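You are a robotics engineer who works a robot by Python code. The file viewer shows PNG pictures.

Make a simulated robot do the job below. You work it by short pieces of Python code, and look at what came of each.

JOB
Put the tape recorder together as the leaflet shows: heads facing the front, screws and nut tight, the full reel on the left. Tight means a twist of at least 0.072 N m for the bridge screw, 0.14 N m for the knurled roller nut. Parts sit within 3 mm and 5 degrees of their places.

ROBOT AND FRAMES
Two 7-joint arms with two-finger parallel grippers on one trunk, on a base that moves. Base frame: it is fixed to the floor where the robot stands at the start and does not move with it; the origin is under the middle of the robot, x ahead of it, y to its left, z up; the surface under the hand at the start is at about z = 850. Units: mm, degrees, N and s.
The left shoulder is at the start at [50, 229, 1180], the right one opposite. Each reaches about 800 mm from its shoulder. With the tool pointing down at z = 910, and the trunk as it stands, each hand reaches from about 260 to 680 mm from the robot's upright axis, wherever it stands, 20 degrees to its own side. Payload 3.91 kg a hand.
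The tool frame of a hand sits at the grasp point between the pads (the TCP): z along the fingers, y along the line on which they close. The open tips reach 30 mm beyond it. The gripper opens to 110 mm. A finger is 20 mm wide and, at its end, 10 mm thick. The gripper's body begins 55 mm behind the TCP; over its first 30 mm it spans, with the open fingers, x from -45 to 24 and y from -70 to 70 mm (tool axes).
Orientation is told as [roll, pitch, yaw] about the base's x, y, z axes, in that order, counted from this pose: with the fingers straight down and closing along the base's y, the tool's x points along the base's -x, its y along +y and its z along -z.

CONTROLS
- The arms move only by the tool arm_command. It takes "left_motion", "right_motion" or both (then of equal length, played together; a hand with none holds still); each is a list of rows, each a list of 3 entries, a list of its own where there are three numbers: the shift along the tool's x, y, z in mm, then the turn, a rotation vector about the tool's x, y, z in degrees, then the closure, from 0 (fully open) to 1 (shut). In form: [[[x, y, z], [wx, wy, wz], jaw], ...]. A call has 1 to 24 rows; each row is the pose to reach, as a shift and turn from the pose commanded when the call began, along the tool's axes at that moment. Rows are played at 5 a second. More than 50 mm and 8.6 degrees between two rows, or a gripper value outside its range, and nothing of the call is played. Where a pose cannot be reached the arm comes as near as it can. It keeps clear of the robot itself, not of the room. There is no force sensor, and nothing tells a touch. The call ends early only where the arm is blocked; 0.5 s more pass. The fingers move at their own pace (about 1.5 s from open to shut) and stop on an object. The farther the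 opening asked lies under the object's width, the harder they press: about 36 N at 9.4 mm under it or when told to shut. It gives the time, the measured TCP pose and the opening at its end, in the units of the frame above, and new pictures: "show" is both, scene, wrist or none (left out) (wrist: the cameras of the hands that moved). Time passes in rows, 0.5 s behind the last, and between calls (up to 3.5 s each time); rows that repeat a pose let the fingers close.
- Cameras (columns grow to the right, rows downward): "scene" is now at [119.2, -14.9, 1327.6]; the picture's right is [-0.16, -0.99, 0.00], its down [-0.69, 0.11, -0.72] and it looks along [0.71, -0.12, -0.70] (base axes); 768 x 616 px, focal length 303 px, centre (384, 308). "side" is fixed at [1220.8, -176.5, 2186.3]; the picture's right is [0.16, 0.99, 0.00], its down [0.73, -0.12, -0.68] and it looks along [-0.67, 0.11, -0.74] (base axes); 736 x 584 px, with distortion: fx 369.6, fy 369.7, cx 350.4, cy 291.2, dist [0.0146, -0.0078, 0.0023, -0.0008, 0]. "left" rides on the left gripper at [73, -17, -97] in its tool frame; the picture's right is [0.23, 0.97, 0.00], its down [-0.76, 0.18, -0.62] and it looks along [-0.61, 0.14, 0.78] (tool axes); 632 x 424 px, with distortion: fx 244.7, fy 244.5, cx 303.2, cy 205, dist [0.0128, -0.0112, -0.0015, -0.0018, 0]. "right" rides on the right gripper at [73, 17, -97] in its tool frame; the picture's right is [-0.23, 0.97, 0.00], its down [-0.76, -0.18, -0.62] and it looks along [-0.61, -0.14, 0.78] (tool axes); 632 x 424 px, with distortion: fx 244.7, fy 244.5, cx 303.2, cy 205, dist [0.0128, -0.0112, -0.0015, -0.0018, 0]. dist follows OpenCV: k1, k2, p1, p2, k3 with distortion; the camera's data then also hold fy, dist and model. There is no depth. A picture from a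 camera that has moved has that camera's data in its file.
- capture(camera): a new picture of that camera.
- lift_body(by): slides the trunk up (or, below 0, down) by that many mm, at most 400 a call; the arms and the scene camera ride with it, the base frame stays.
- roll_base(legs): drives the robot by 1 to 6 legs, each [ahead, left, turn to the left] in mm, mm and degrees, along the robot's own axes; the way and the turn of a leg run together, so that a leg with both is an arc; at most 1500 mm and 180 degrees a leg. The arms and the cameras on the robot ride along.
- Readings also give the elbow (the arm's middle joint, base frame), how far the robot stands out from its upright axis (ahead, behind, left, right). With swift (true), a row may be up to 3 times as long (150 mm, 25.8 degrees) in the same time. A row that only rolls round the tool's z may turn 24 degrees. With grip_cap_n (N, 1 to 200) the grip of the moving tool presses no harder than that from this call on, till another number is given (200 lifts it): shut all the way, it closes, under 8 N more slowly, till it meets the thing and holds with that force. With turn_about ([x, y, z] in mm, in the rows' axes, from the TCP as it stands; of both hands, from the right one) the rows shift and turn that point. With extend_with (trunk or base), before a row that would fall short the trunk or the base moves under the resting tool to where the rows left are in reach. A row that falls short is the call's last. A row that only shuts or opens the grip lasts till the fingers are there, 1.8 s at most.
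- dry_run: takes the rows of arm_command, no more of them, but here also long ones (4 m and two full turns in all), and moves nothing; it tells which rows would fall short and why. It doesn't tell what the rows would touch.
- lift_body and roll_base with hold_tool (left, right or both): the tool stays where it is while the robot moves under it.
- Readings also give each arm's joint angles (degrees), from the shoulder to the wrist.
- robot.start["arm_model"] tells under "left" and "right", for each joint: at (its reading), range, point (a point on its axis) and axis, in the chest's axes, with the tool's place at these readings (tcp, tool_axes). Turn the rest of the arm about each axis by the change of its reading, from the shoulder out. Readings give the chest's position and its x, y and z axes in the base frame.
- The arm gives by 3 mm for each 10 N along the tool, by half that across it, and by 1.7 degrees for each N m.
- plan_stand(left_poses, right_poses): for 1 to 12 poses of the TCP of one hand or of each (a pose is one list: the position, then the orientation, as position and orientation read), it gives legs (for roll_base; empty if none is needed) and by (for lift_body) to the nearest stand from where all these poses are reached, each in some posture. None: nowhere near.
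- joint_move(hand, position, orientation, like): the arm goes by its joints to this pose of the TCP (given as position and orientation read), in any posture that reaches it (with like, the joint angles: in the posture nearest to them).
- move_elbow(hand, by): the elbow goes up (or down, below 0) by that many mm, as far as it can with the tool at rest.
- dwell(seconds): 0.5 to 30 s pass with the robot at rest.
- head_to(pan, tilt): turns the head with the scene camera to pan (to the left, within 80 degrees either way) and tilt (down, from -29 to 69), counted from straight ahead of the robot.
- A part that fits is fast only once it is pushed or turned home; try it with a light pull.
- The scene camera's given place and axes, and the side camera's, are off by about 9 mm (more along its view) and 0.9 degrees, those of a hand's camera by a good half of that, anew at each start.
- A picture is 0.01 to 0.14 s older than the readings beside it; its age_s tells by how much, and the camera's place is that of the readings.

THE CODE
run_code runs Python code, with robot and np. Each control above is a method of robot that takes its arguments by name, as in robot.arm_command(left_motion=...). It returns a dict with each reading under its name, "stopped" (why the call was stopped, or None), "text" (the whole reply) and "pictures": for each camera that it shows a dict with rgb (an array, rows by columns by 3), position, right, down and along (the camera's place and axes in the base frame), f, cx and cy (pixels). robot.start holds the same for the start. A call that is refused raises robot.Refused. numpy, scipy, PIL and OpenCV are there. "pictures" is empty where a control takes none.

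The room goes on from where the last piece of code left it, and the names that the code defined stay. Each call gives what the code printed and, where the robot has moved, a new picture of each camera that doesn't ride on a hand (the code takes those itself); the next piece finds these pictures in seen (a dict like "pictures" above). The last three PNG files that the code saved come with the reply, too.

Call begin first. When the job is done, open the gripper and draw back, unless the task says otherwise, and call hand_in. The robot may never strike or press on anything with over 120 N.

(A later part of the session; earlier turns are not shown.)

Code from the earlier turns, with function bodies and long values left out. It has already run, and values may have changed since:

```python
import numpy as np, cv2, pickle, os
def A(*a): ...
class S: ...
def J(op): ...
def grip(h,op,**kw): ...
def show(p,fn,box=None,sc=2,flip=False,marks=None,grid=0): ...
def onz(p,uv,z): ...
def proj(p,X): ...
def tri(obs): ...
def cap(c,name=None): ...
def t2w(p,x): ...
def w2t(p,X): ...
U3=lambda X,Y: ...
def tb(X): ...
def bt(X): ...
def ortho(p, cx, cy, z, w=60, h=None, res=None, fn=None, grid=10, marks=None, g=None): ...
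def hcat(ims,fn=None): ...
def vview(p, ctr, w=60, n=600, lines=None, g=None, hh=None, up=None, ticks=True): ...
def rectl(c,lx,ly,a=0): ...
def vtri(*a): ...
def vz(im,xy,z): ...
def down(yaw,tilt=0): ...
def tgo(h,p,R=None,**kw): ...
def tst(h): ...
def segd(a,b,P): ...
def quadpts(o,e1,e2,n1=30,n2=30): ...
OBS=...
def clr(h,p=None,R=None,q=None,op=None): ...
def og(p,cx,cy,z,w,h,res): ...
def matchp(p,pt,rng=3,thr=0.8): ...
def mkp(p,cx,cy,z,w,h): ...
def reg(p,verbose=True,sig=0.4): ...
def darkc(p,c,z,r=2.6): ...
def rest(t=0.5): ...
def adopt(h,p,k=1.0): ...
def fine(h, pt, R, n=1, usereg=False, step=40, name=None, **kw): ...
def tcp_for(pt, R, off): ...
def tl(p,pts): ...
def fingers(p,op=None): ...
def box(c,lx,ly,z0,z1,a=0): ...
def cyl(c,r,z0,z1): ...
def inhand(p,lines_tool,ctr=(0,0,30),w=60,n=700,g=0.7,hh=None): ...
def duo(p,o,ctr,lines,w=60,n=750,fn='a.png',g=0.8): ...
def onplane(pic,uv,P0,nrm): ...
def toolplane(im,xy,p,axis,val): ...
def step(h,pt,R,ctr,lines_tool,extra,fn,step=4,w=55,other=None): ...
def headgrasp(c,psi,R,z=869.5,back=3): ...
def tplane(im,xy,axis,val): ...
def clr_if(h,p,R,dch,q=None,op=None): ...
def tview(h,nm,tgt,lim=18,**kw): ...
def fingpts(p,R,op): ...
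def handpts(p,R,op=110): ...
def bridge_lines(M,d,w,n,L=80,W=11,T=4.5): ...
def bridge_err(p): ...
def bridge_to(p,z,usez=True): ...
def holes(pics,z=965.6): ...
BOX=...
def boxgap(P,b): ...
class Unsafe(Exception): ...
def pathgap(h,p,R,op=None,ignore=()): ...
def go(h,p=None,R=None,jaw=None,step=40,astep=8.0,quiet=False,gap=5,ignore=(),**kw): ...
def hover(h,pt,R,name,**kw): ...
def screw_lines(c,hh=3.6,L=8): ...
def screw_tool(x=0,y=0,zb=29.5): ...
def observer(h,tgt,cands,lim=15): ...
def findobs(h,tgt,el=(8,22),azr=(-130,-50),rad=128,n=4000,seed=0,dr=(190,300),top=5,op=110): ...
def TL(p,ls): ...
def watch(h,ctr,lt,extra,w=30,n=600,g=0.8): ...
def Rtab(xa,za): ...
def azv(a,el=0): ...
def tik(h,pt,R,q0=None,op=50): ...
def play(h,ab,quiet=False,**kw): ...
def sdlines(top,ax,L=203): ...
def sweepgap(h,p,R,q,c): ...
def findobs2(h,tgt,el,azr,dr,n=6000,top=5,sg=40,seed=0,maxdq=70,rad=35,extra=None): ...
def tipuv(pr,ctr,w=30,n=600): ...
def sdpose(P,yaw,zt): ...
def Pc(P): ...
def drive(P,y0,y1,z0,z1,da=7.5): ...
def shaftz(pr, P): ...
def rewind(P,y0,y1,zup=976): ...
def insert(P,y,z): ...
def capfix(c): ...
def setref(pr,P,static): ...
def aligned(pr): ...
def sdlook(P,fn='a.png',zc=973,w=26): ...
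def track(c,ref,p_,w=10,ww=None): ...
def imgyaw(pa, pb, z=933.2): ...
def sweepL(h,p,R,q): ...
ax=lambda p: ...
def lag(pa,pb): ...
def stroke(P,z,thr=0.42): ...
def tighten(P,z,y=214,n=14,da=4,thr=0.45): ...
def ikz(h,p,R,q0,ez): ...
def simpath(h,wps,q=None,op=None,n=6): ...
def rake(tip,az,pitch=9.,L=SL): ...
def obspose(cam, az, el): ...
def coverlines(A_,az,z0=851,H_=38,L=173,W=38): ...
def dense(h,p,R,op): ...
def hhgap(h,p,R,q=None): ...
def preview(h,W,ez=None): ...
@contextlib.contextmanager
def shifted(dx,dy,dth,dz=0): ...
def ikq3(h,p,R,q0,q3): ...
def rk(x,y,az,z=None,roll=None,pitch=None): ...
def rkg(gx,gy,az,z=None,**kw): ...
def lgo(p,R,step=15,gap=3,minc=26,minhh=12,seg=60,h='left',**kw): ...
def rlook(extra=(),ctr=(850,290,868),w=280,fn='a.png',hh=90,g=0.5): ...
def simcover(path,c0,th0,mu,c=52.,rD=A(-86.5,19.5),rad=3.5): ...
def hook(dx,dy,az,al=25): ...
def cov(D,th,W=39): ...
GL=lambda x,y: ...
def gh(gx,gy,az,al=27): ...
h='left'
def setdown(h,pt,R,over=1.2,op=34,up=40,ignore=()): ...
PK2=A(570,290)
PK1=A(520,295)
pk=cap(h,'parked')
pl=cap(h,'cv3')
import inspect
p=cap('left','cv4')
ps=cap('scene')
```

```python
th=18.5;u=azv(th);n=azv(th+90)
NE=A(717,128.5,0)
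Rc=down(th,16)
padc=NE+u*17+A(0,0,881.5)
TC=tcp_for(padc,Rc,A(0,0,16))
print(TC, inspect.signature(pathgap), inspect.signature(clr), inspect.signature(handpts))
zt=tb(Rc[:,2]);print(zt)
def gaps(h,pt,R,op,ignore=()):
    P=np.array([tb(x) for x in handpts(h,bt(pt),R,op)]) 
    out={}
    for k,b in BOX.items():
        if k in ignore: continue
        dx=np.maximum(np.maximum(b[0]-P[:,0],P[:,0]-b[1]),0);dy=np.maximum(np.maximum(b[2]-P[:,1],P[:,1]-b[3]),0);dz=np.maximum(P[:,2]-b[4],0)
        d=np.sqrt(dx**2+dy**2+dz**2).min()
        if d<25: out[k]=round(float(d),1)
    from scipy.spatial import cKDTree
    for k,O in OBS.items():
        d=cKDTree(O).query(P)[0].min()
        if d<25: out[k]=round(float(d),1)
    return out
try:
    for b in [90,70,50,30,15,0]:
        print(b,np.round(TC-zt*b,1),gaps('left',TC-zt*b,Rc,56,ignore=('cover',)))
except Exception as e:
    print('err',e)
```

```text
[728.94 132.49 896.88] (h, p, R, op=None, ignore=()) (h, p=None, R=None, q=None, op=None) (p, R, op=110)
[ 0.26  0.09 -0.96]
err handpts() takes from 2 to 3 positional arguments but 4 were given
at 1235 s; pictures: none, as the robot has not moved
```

```python
hp=handpts(bt(TC),Rc,56);print(np.array(hp).shape, np.array(hp)[:3])
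from scipy.spatial import cKDTree
def gaps(h,pt,R,op,ignore=()):
    P=np.array([tb(x) for x in handpts(bt(pt),R,op)]) 
    out={}
    for k,b in BOX.items():
        if k in ignore: continue
        dx=np.maximum(np.maximum(b[0]-P[:,0],P[:,0]-b[1]),0);dy=np.maximum(np.maximum(b[2]-P[:,1],P[:,1]-b[3]),0);dz=np.maximum(P[:,2]-b[4],0)
        d=np.sqrt(dx**2+dy**2+dz**2).min()
        if d<25: out[k]=round(float(d),1)
    for k,O in OBS.items():
        d=cKDTree(O).query(P)[0].min()
        if d<25: out[k]=round(float(d),1)
    return out
for b in [90,70,50,30,15,0]:
    print(b,np.round(TC-zt*b,1),gaps('left',TC-zt*b,Rc,56,ignore=('cover',)),pathgap('left',bt(TC-zt*b),Rc,56,ignore=('cover',)))
```

```text
(315, 3) [[764.77   7.   870.8 ]
 [758.24  -2.47 899.64]
 [745.12  -7.15 947.7 ]]
90 [705.4 124.6 983.4] {'deck': 18.7} {'table': np.float64(94.08452351757273), 'boardL': np.float64(87.08452351757285), 'boardR': np.float64(351.0407274591017), 'deck': np.float64(11.78452351757278), 'bridge': np.float64(97.36505542260961), 'spinL': np.float64(67.20778149308883), 'spinR': np.float64(195.21270459880213), 'pinGL': np.float64(92.98565503496164), 'pinGR': np.float64(270.6946918800325), 'capst': np.float64(236.07888519880655), 'speed': np.float64(129.02684412369064), 'tray': np.float64(163.79743708970184), 'wreel': np.float64(345.91916452069125), 'breel': np.float64(347.9995519724987), 'eegbase': np.float64(588.3502812256851), 'roller': np.float64(157.4419813506648), 'rests': np.float64(103.9387876356834), 'sdriver': np.float64(503.3979441906407), 'guide2': np.float64(162.37226901344508), 'guide1': np.float64(198.9516349573871), 'vowel': np.float64(278.1737596109508), 'leaflet': np.float64(46.289762255907696), 'eeg': np.float64(590.3061711147824), 'shelf': np.float64(52.33990234191516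)}
70 [710.6 126.4 964.2] {'deck': 7.9} {'table': np.float64(81.57428141437583), 'boardL': np.float64(74.57428141437583), 'boardR': np.float64(343.61838036549887), 'deck': np.float64(3.6178186646138344), 'bridge': np.float64(94.80192387975993), 'spinL': np.float64(52.47012831932409), 'spinR': np.float64(192.98908745796584), 'pinGL': np.float64(90.53235111320222), 'pinGR': np.float64(267.0523741877752), 'capst': np.float64(232.80918345176926), 'speed': np.float64(126.70819735258483), 'tray': np.float64(155.7231583299541), 'wreel': np.float64(340.48533816120187), 'breel': np.float64(342.0584017495049), 'eegbase': np.float64(588.1280189134176), 'roller': np.float64(156.6543887753822), 'rests': np.float64(101.03337369011317), 'sdriver': np.float64(500.1834938791663), 'guide2': np.float64(161.33649169012483), 'guide1': np.float64(197.95920719825034), 'vowel': np.float64(276.7943951759294), 'leaflet': np.float64(32.221091836143415), 'eeg': np.float64(588.003112778832), 'shelf': np.float64(33.20873523914064)}
50 [715.9 128.1 944.9] {'deck': 7.9, 'leaflet': 19.8, 'shelf': 16.5} {'table': np.float64(62.34904749560951), 'boardL': np.float64(55.34904749560951), 'boardR': np.float64(337.1393318748017), 'deck': np.float64(-0.7237215898695695), 'bridge': np.float64(89.86807534262259), 'spinL': np.float64(40.641616790990575), 'spinR': np.float64(189.23311356692432), 'pinGL': np.float64(81.27858848972943), 'pinGR': np.float64(264.8741680621749), 'capst': np.float64(231.22930558700358), 'speed': np.float64(120.29633981188887), 'tray': np.float64(149.24313215954507), 'wreel': np.float64(336.07410106223375), 'breel': np.float64(337.20055195950044), 'eegbase': np.float64(588.5047869812602), 'roller': np.float64(145.197357405774), 'rests': np.float64(93.94566816424712), 'sdriver': np.float64(497.6976026313188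), 'guide2': np.float64(159.49271439122901), 'guide1': np.float64(195.6886482120929), 'vowel': np.float64(273.71717279693524), 'leaflet': np.float64(18.977600408525685), 'eeg': np.float64(586.0253435622163), 'shelf': np.float64(15.996281771447139)}
30 [721.1 129.9 925.7] {'deck': 7.9, 'leaflet': 16.0, 'shelf': 9.5} {'table': np.float64(43.12381357684308), 'boardL': np.float64(36.12381357684308), 'boardR': np.float64(331.6588693988933), 'deck': np.float64(-1.9136669765218386), 'bridge': np.float64(84.9236683201273), 'spinL': np.float64(36.737315319402754), 'spinR': np.float64(187.54614008986312), 'pinGL': np.float64(72.36440634411636), 'pinGR': np.float64(264.1962892508731), 'capst': np.float64(231.37386979738264), 'speed': np.float64(115.18589875050591), 'tray': np.float64(143.15590850500215), 'wreel': np.float64(332.7261277519614), 'breel': np.float64(333.4733486744596), 'eegbase': np.float64(588.1241899607944), 'roller': np.float64(130.83524701342122), 'rests': np.float64(86.97323191758963), 'sdriver': np.float64(495.95122599177), 'guide2': np.float64(154.9345591843731), 'guide1': np.float64(189.13898477015482), 'vowel': np.float64(272.63502670078697), 'leaflet': np.float64(15.87074764453568), 'eeg': np.float64(584.3782254979423), 'shelf': np.float64(8.90236604635896)}
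15 [725.  131.2 911.3] {'boardL': 21.7, 'deck': 8.0, 'leaflet': 12.8, 'shelf': 8.4} {'table': np.float64(28.704888137768307), 'boardL': np.float64(21.704888137768307), 'boardR': np.float64(328.2342785909229), 'deck': np.float64(-2.4286676610082623), 'bridge': np.float64(82.42480387176583), 'spinL': np.float64(35.170061480371714), 'spinR': np.float64(187.6748310426498), 'pinGL': np.float64(68.45817425381131), 'pinGR': np.float64(264.68036386254147), 'capst': np.float64(232.05420258956772), 'speed': np.float64(112.94886700493552), 'tray': np.float64(140.2985758025305), 'wreel': np.float64(330.93271321752417), 'breel': np.float64(331.44331461342256), 'eegbase': np.float64(588.2544732346752), 'roller': np.float64(121.11793347248417), 'rests': np.float64(82.33988614876979), 'sdriver': np.float64(495.13158181613807), 'guide2': np.float64(148.44778959201204), 'guide1': np.float64(184.85693892134), 'vowel': np.float64(272.087475140264), 'leaflet': np.float64(12.036309147866183), 'eeg': np.float64(583.3752293018885), 'shelf': np.float64(7.83670139206173)}
0 [728.9 132.5 896.9] {'table': 14.3, 'boardL': 7.3, 'deck': 7.8, 'leaflet': 11.2, 'shelf': 6.6} {'table': np.float64(14.285962698693538), 'boardL': np.float64(7.285962698693538), 'boardR': np.float64(325.4183933002586), 'deck': np.float64(-2.914193247150706), 'bridge': np.float64(80.59479937686464), 'spinL': np.float64(34.59355004670454), 'spinR': np.float64(188.6556128089326), 'pinGL': np.float64(65.72210541446343), 'pinGR': np.float64(265.7957012497379), 'capst': np.float64(232.5493495066771), 'speed': np.float64(111.42558668733678), 'tray': np.float64(132.32851034497466), 'wreel': np.float64(329.7847208940247), 'breel': np.float64(330.08312184615966), 'eegbase': np.float64(588.7408944595546), 'roller': np.float64(112.56662807523055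), 'rests': np.float64(78.73668174565087), 'sdriver': np.float64(494.7344753760638), 'guide2': np.float64(143.24376021262685), 'guide1': np.float64(181.50787656672173), 'vowel': np.float64(271.722778532234), 'leaflet': np.float64(11.204071575086763), 'eeg': np.float64(582.5660919609965), 'shelf': np.float64(6.141185278020852)}
at 1235 s; pictures: none, as the robot has not moved
```

```python
tgo('left',TC-zt*88,Rc,jaw=J(56),step=12,quiet=True,gap=None)
tgo('left',TC-zt*65,Rc,step=8,quiet=True,gap=None);rest();tst('left')
tgo('left',TC-zt*35,Rc,step=5,quiet=True,gap=None);rest();tst('left')
p=cap('left','cv5');show(p,'a.png',box=(150,40,450,260),sc=4,marks=cov((710.5,147.5),18.5))
ps=cap('side');show(ps,'b.png',sc=1.5)
```

```text
left table p [712.28 126.64 958.1 ] aim [711.95 126.81 959.36] yaw 18.3 rp [  0.1 -16. ] op 55.8 q [  85   11 -112   61  -98   59 -118] elb [ 428.  260. 1252.]
left table p [722.78 130.48 931.3 ] aim [719.79 129.43 930.52] yaw 18.3 rp [  0.1 -16. ] op 55.8 q [  82    8 -112   54  -98   57 -121] elb [ 432.  250. 1233.]
Traceback (most recent call last):
  File "code197", line 4, in <module>
    p=cap('left','cv5');show(p,'a.png',box=(150,40,450,260),sc=4,marks=cov((710.5,147.5),18.5))
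                        ~~~~^^^^^^^^^^^^^^^^^^^^^^^^^^^^^^^^^^^^^^^^^^^^^^^^^^^^^^^^^^^^^^^^^^^
ValueError: too many values to unpack (expected 2)
at 1240 s; pictures: scene, side
```

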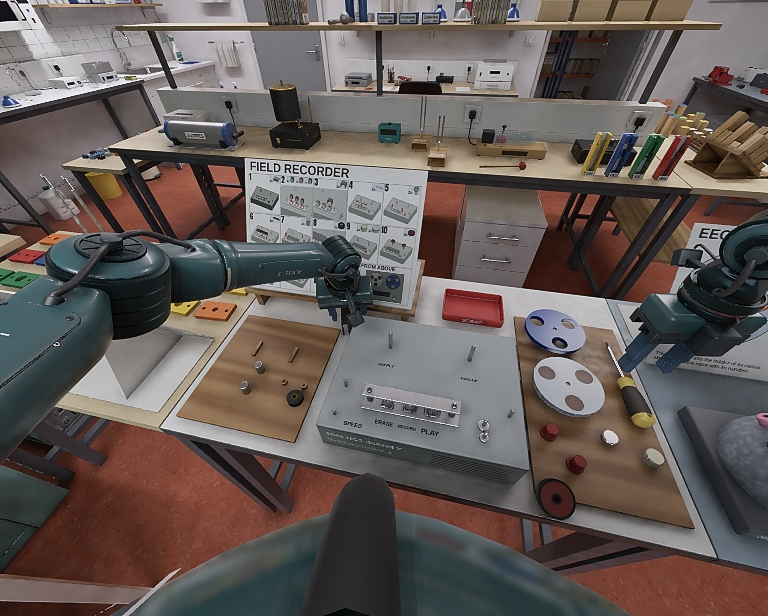

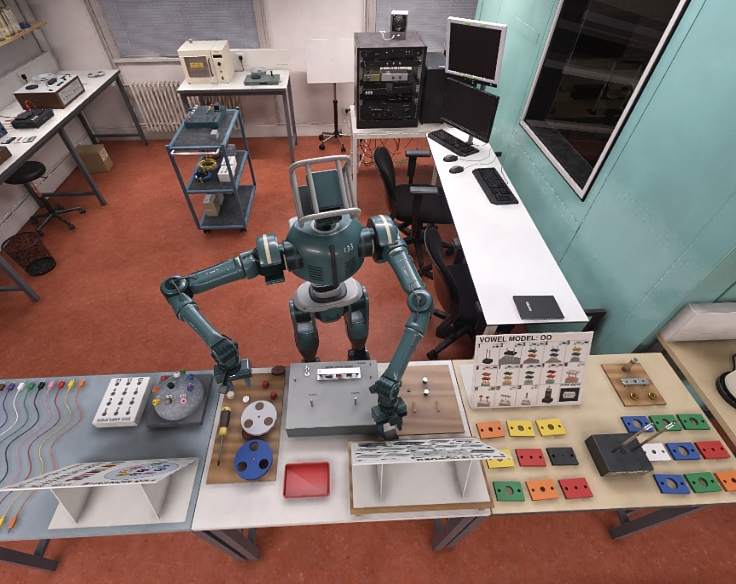

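```python
show(p,'a.png',box=(150,40,450,260),sc=4)
print(tb(p['tp']),S.last['text'] if 'text' in S.last else '')
ortho(p,720,110,933.2,w=100,res=0.125,fn='b.png')
```

```text
[720.53 129.87 930.72] clock: 1239.6
left_position: [733.4, 39.5, 931.3]
left_orientation: [0.1, -16.0, 11.2]
left_opening: 55.8
left_joint angles: [81.6, 8.1, -112.4, 54.0, -97.8, 57.0, -121.0]
left_elbow: [459.4, 194.2, 1232.9]
right_position: [547.8, -451.8, 1061.5]
right_orientation: [0.0, 0.1, -177.3]
right_opening: 46.2
right_joint angles: [86.3, 81.1, -92.5, 112.0, -92.8, 84.5, 33.7]
right_elbow: [293.0, -612.0, 1281.3]
trunk travel left (down, up): [-502.0, 1.0]
robot x, y, heading: [128.0, -94.7, 5.3]
stands out: [641.0, 295.0, 328.0, 593.0]
chest position: [127.2, -94.1, 1284.6]
chest axes: [[0.9955, 0.0947, 0.0], [-0.0947, 0.9955, 0.0], [0.0, 0.0, 1.0]]
head pan, tilt: [0.0, 45.0]
at 1240 s; pictures: a.png, b.png
```

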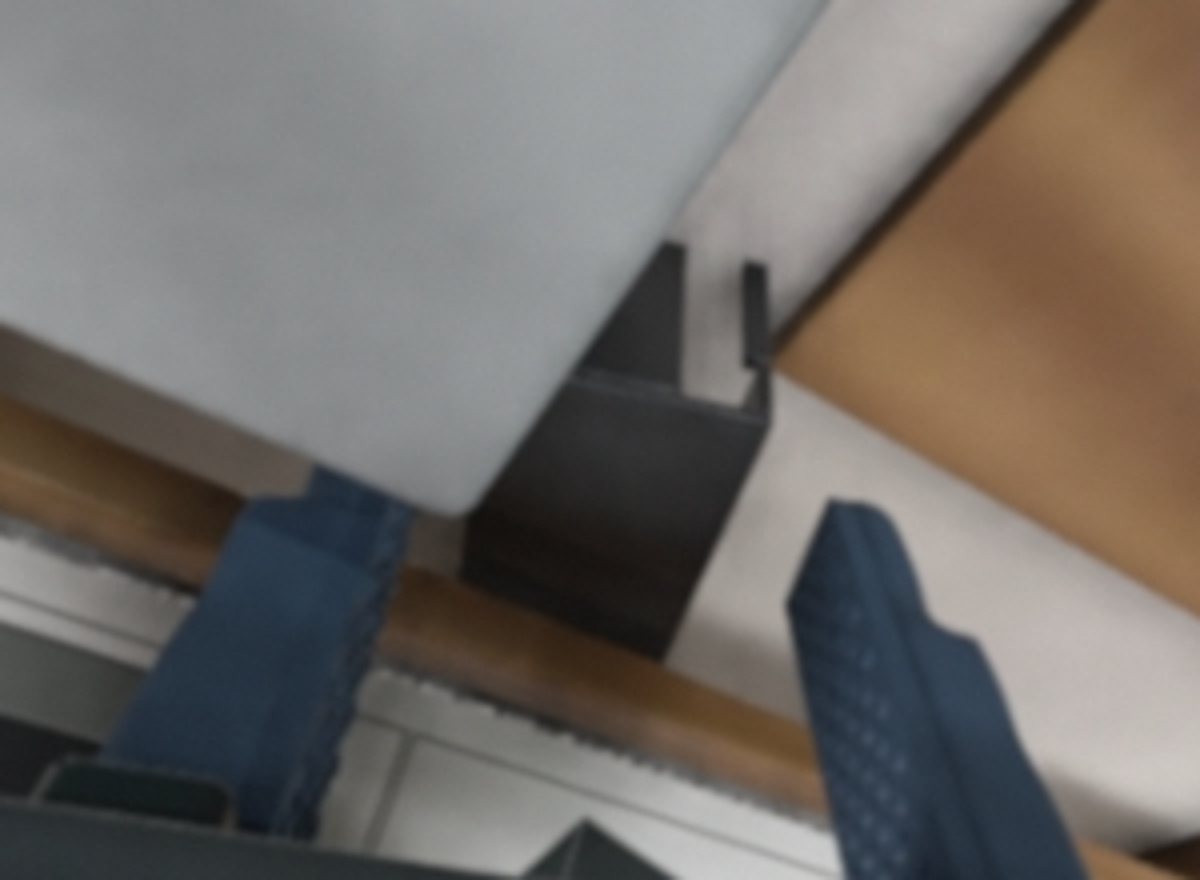

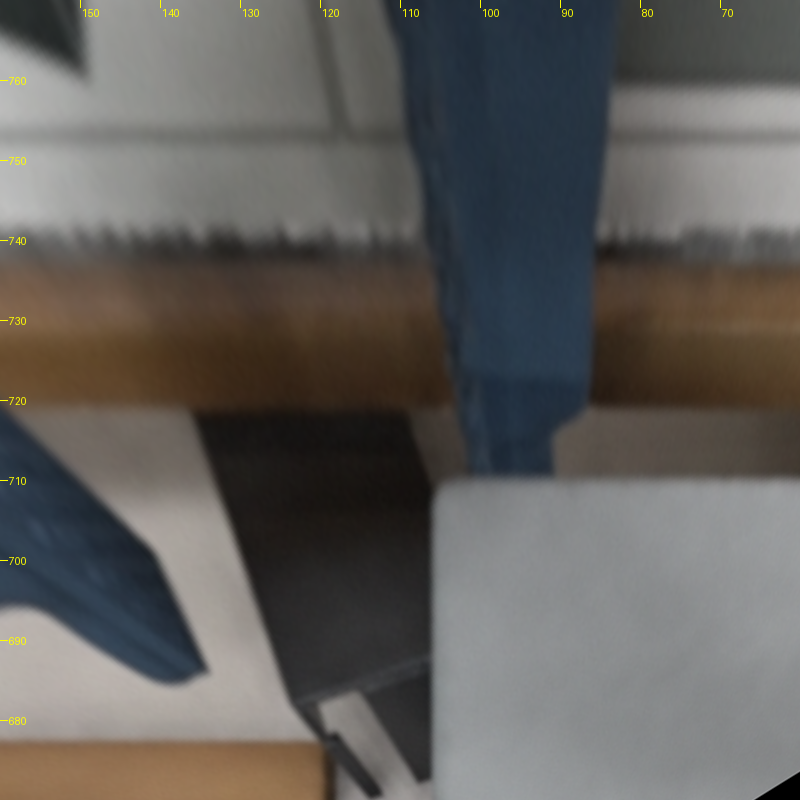

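```python
ortho(p,735,135,889,w=100,res=0.125,fn='a.png',marks=cov((710.5,147.5),18.5))
tgo('left',TC-zt*14,Rc,step=4,quiet=True,gap=None);rest();p=cap('left');print(tb(p['tp'])-(TC-zt*14))
tgo('left',TC,Rc,step=3,quiet=True,gap=None);rest();p=cap('left','cv6');print(tb(p['tp'])-(TC))
show(p,'b.png',box=(150,40,450,260),sc=4)
```

```text
[-0.51  0.48 -0.72]
[ 0.08  0.23 -1.03]
at 1244 s; pictures: scene, side, a.png, b.png
```

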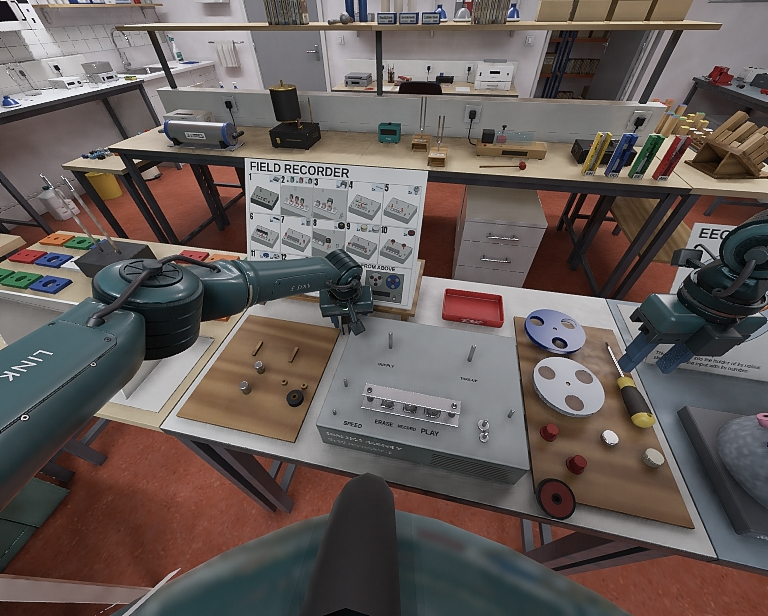

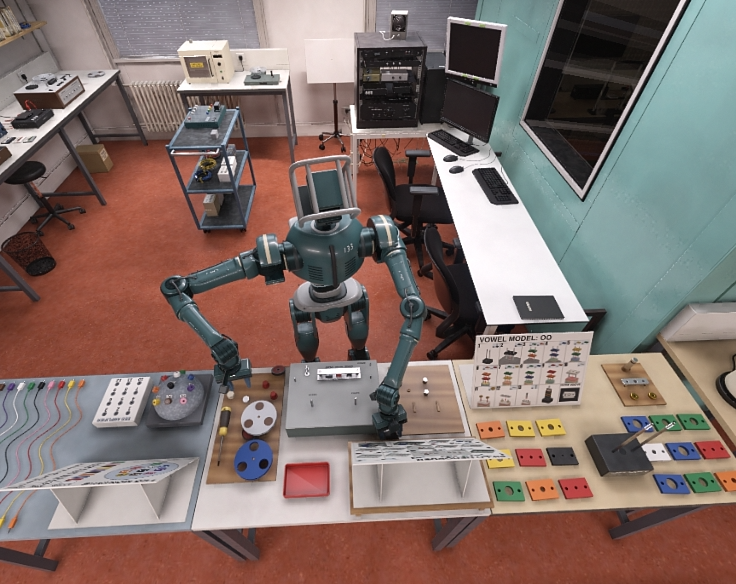

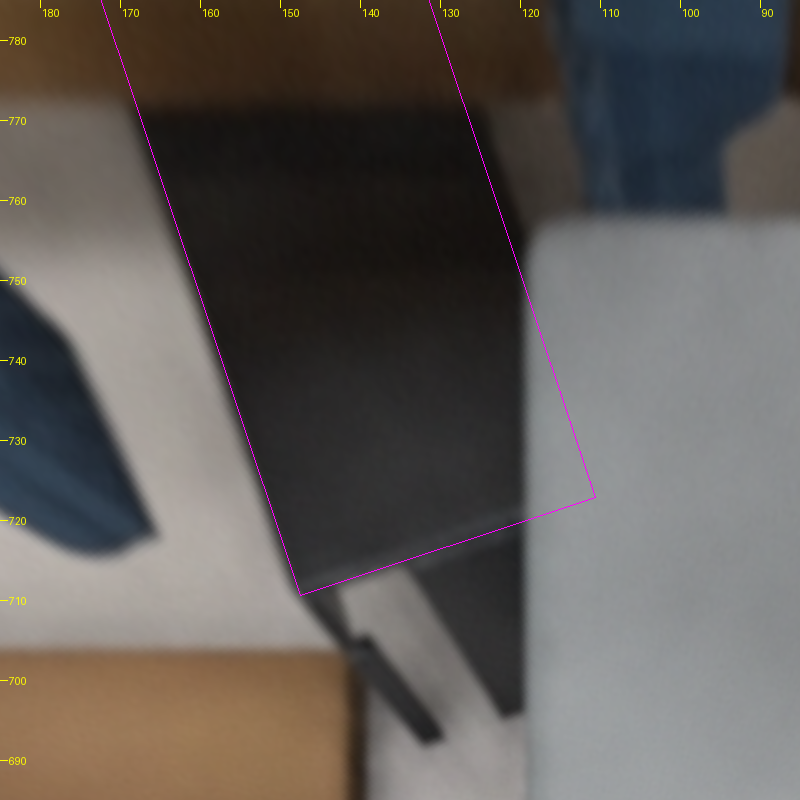

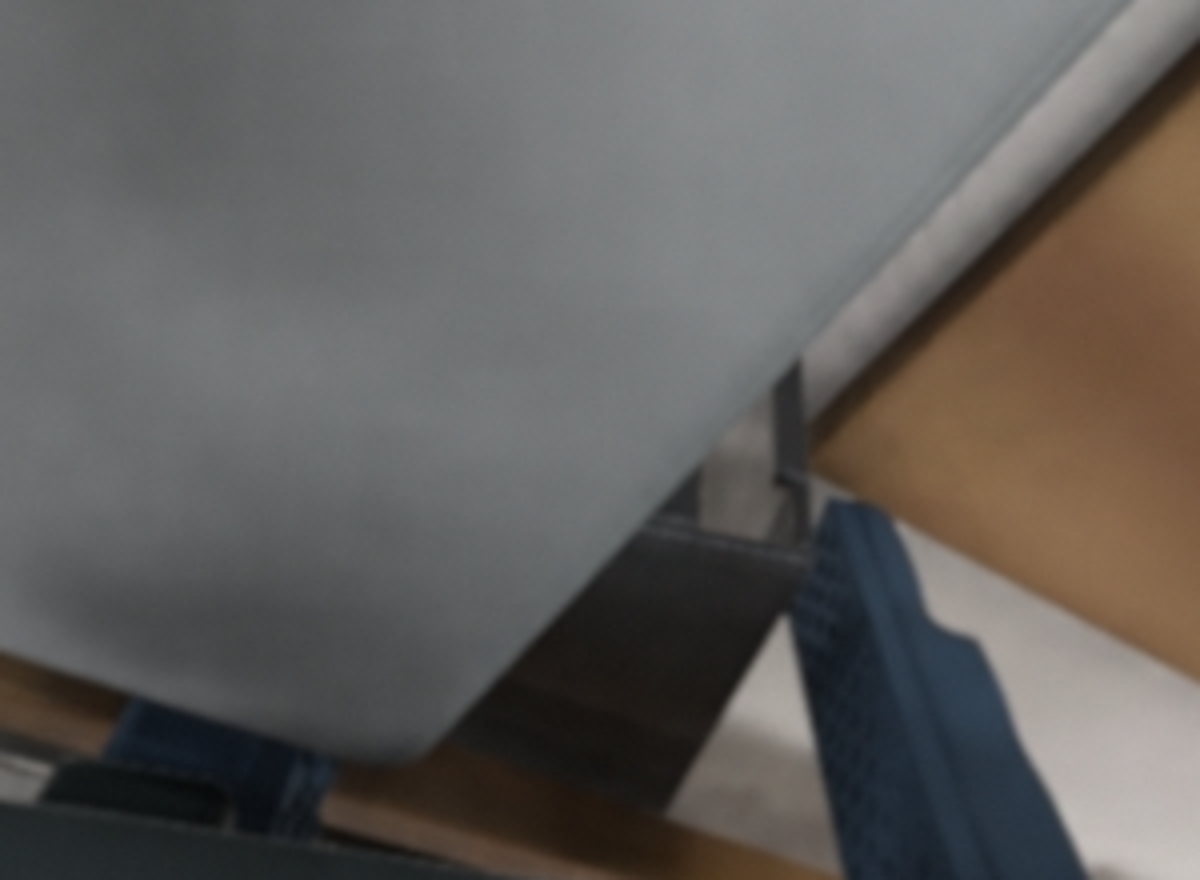

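```python
grip('left',20,grip_cap_n=12);rest();p=cap('left','cv7');print(p['op'],tb(p['tp'])-TC)
show(p,'a.png',box=(150,40,450,260),sc=4)
grip('left',20,grip_cap_n=30);rest();p=cap('left','cv8');print(p['op'],tb(p['tp'])-TC)
show(p,'b.png',box=(150,40,450,260),sc=4)
```

```text
left p [740.1  41.6 895.9] o [  0.1 -16.   11.2] op 42.3 q [  76    4 -112   43  -97   54 -126] cmd-p [-0.34 -0.86  0.98]
42.3 [ 0.11  0.27 -1.  ]
left p [740.1  41.6 895.9] o [ -0.  -16.   11.2] op 41.9 q [  76    4 -112   43  -97   54 -126] cmd-p [-0.34 -0.86  0.98]
42.3 [ 0.11  0.27 -1.  ]
at 1247 s; pictures: scene, side, a.png, b.png
```

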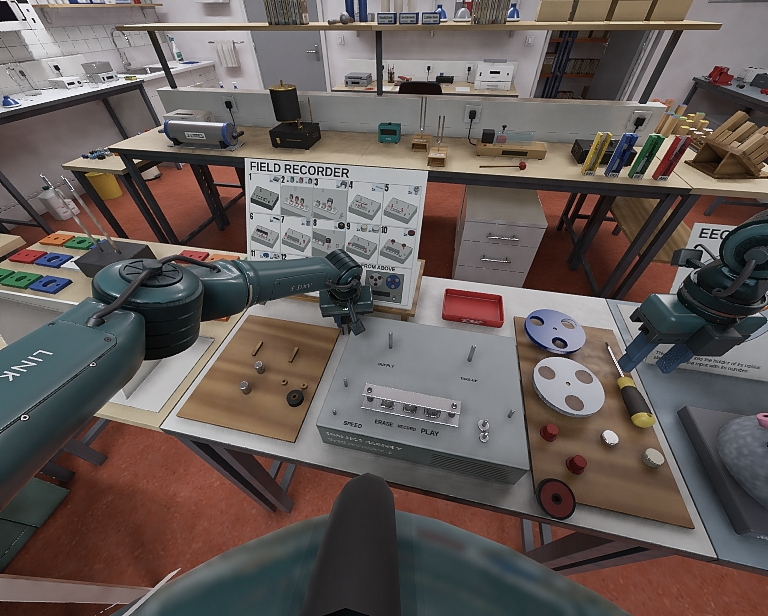

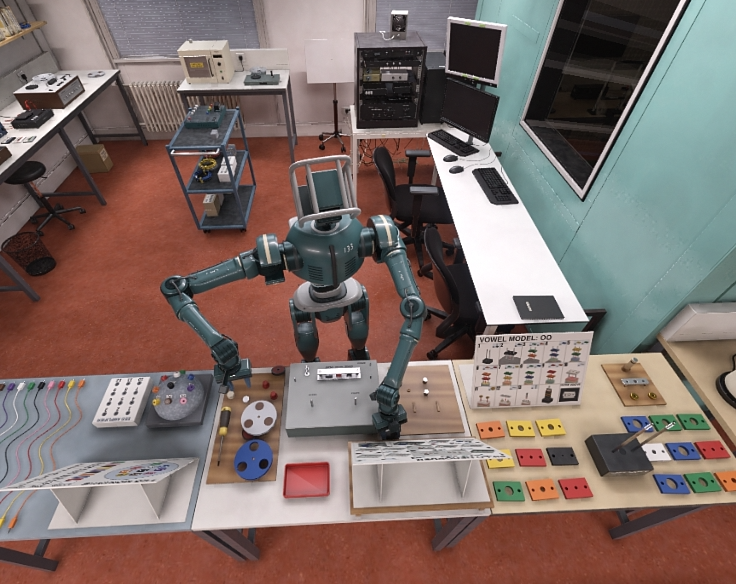

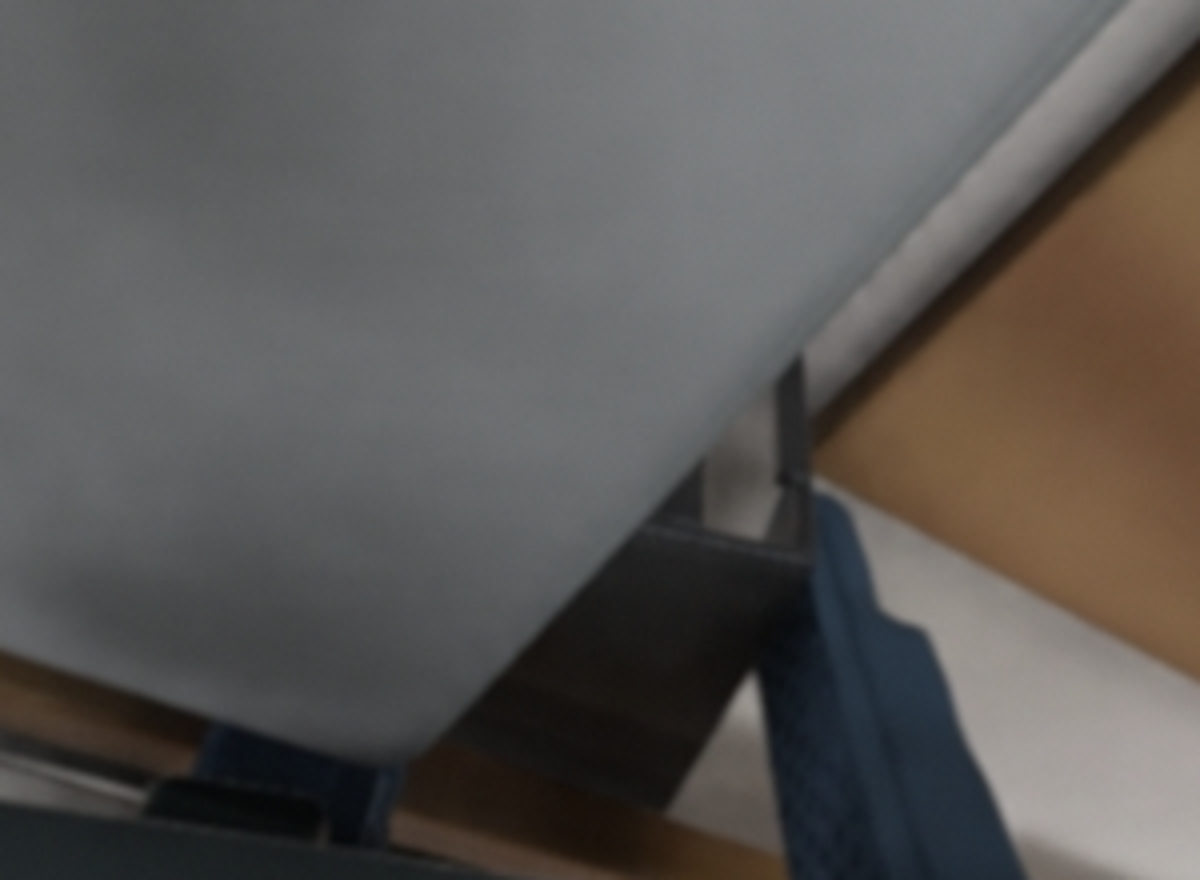

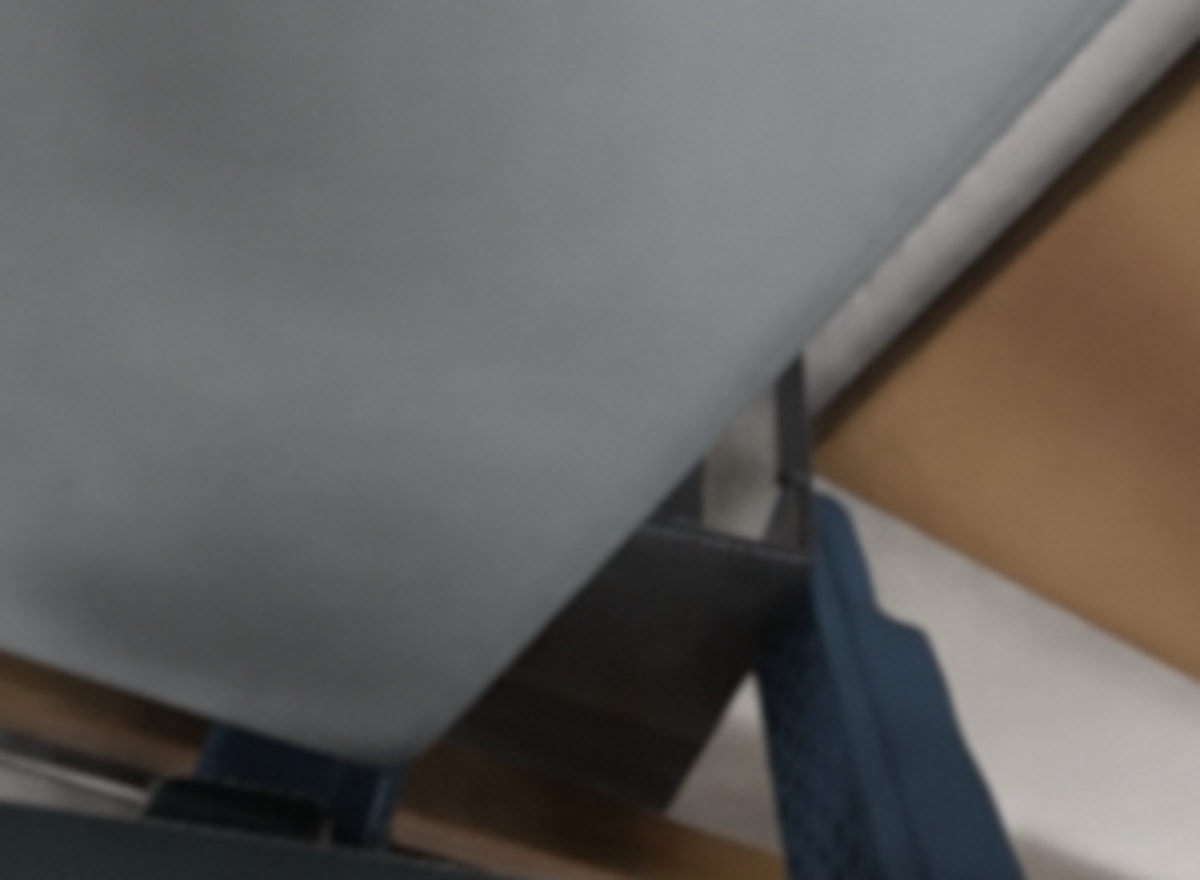

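```python
LCV=173.
F0=NE+u*LCV+A(0,0,851)
def Mcov(th,ph):
    u=azv(th);n=azv(th+90);z=A(0,0,1);c,s=np.cos(np.radians(ph)),np.sin(np.radians(ph))
    return np.column_stack([u*c-z*s,n,z*c+u*s])
offc=Mcov(18.5,0).T@(TC-F0)   # commanded TCP in the cover frame
print(offc)
def cpose(F,th,ph):
    return A(*F)+Mcov(th,ph)@offc,down(th,16-ph)
def cmarg(F,th,ph):
    M=Mcov(th,ph);s=np.arange(-LCV,0.1,1.0)
    top=np.array([A(*F)+M@A(x,y,38) for x in s for y in(-21,21)]);bot=np.array([A(*F)+M@A(x,y,0) for x in s for y in(-21,21)])
    m=top[:,0]>759.4;ms=898-top[m,2].max() if m.any() else 99
    m=(bot[:,0]<723)&(bot[:,1]>155);mb=bot[m,2].min()-858.5 if m.any() else 99
    al=np.vstack([top,bot]);m=al[:,0]<711;md=al[m,1].min()-107 if m.any() else 99
    return round(ms,1),round(mb,1),round(md,1),np.round(A(*F)+M@A(-LCV,0,0),0)
W=[((F0[0],F0[1],852),18.5,3.0),((F0[0],F0[1]+30,852),18.5,3.0),((F0[0]-10,F0[1]+25,852),14,3.3),((F0[0]-40,F0[1]+12,852),8,4.6),((F0[0]-70,F0[1]+3,852),4,6.5),((F0[0]-95,F0[1],852),2,9),((F0[0]-120,F0[1]-3,852.5),0,12),((F0[0]-140,F0[1]-3,856),0,13)]
for w in W:
    pt,R=cpose(*w);print(np.round(w[0]),w[1:],np.round(pt,1),cmarg(*w),gaps('left',pt,R,42,ignore=('cover',)))
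```

```text
[-160.41   -0.     45.88]
[881. 183. 852.] (18.5, 3.0) [731.4 133.3 906.2] (np.float64(0.9), 99, np.float64(41.5), array([717., 129., 861.])) {'table': 23.7, 'boardL': 16.7, 'deck': 12.3, 'leaflet': 10.5, 'shelf': 4.6}
[881. 213. 852.] (18.5, 3.0) [731.4 163.3 906.2] (np.float64(0.9), np.float64(1.9), np.float64(71.5), array([717., 159., 861.])) {'table': 23.7, 'boardL': 16.7, 'deck': 23.5, 'leaflet': 10.5, 'shelf': 4.6}
[871. 208. 852.] (14, 3.3) [718.2 170.3 907. ] (np.float64(1.0), np.float64(2.0), np.float64(39.2), array([703., 167., 862.])) {'table': 24.6, 'boardL': 17.6, 'deck': 22.1, 'shelf': 20.4}
[841. 195. 852.] (8, 4.6) [686.4 173.7 910.6] (np.float64(1.1), np.float64(2.9), np.float64(43.6), array([670., 171., 866.])) {'boardL': 21.2}
[811. 186. 852.] (4, 6.5) [657.3 175.6 915.7] (np.float64(1.8), np.float64(3.5), np.float64(46.5), array([640., 174., 872.])) {}
[786. 183. 852.] (2, 9) [634.9 178.1 922.4] (np.float64(3.3), np.float64(3.5), np.float64(49.4), array([615., 177., 879.])) {}
[761. 180. 852.] (0, 12) [613.7 180.4 930.7] (np.float64(6.5), np.float64(2.1), np.float64(52.4), array([592., 180., 888.])) {}
[741. 180. 856.] (0, 13) [595.1 180.4 936.8] (99, np.float64(1.8), np.float64(52.4), array([572., 180., 895.])) {}
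at 1247 s; pictures: none, as the robot has not moved
```

```python
def cgo(F,th,ph,step=3):
    pt,R=cpose(F,th,ph);tgo('left',pt,R,step=step,astep=1.0,quiet=True,gap=None);rest();p=cap('left');print('err',np.round(tb(p['tp'])-pt,1),'op',p['op'],S.last.get('stopped'));return p
p1=cgo((F0[0]-2,F0[1],851.8),18.5,2.9,step=2)
p2=cgo((F0[0]-2,F0[1]+30,851.8),18.5,2.9,step=3)
show(p1,'a.png',box=(150,40,450,260),sc=4);show(p2,'b.png',box=(150,40,450,260),sc=4)
```

```text
err [-0.1 -0.2  0.2] op 42.3 None
err [-0.4  0.6 -0.6] op 42.3 None
at 1251 s; pictures: scene, side, a.png, b.png
```

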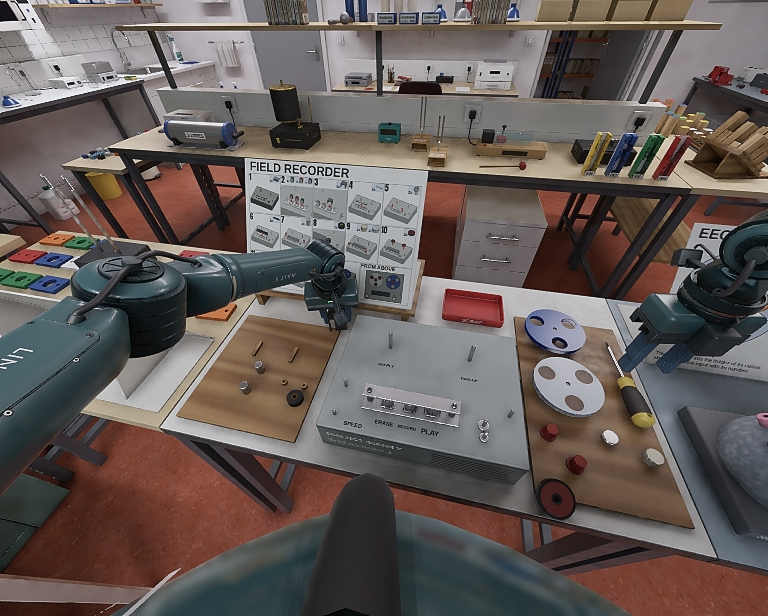

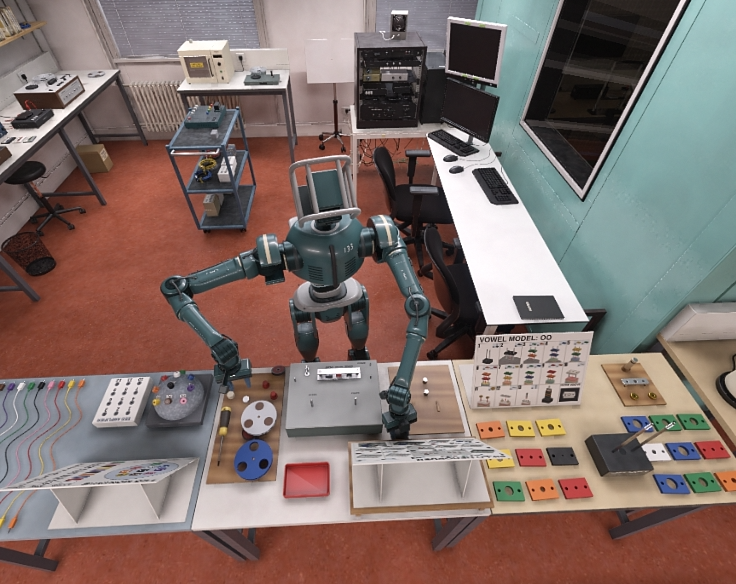

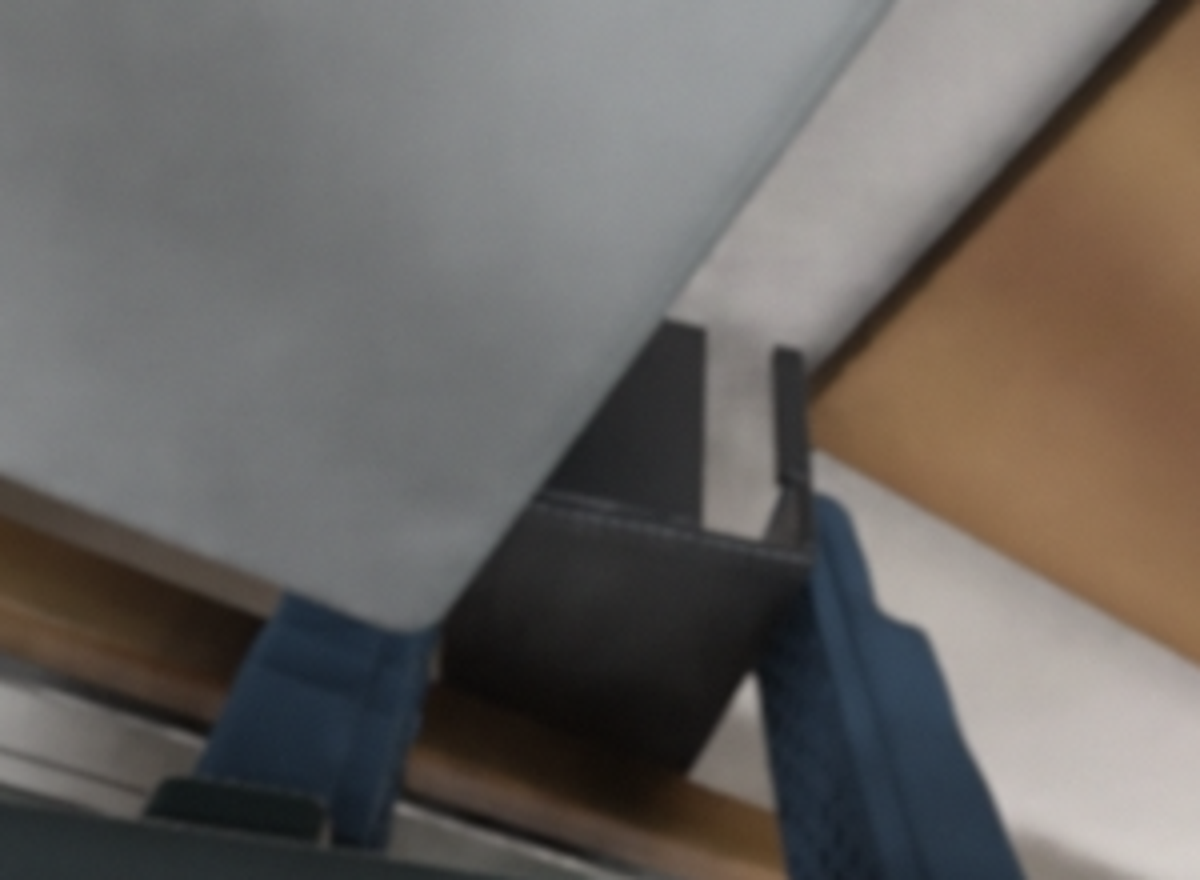

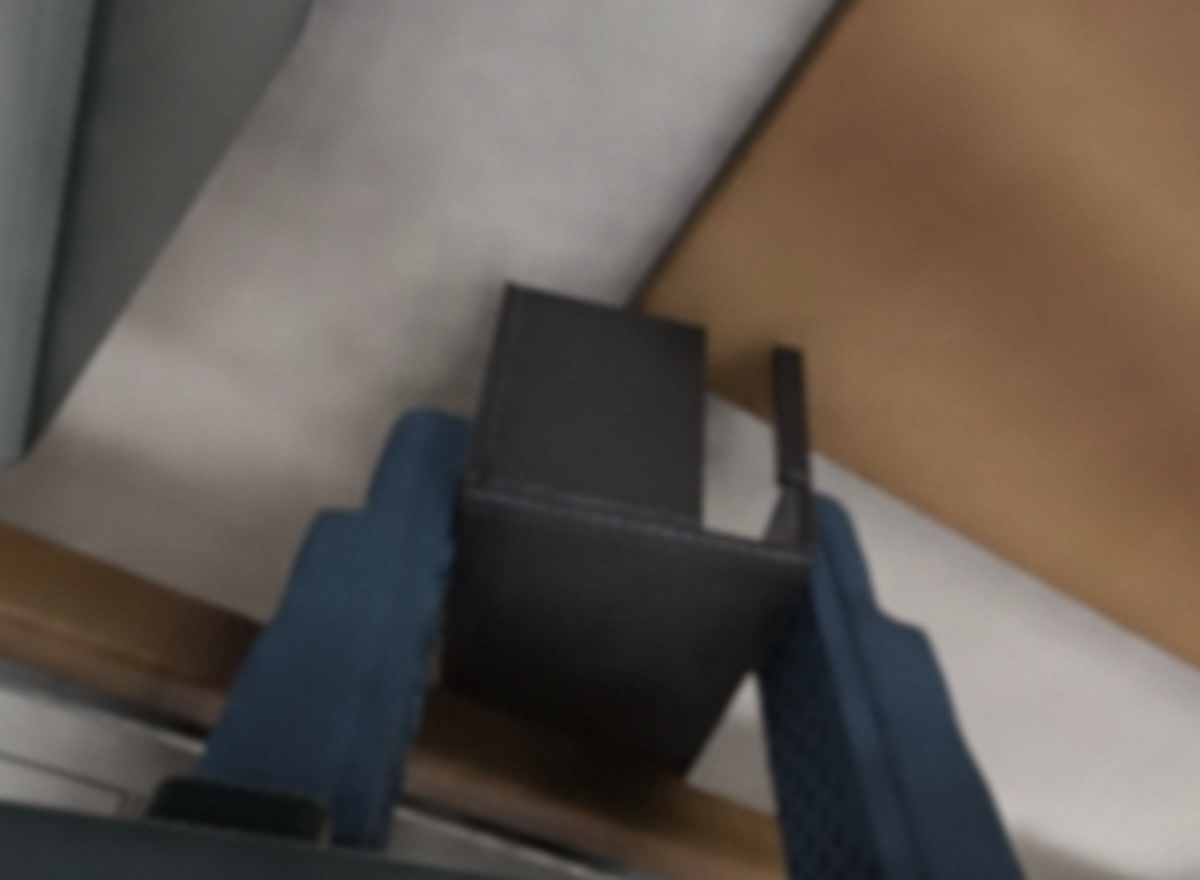

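```python
ps_=[]
for w in [((F0[0]-10,F0[1]+25,851.8),14,3.2),((F0[0]-40,F0[1]+12,851.8),8,4.4),((F0[0]-70,F0[1]+3,852),4,6.3)]:
    ps_.append(cgo(*w,step=4))
show(ps_[0],'a.png',box=(150,40,450,260),sc=4);show(ps_[-1],'b.png',box=(150,40,450,260),sc=4)
```

```text
err [ 0.   0.7 -1.1] op 42.3 None
err [ 0.7  0.5 -0.4] op 42.3 None
err [-0.2  0.7 -0.6] op 42.3 None
at 1259 s; pictures: scene, side, a.png, b.png
```

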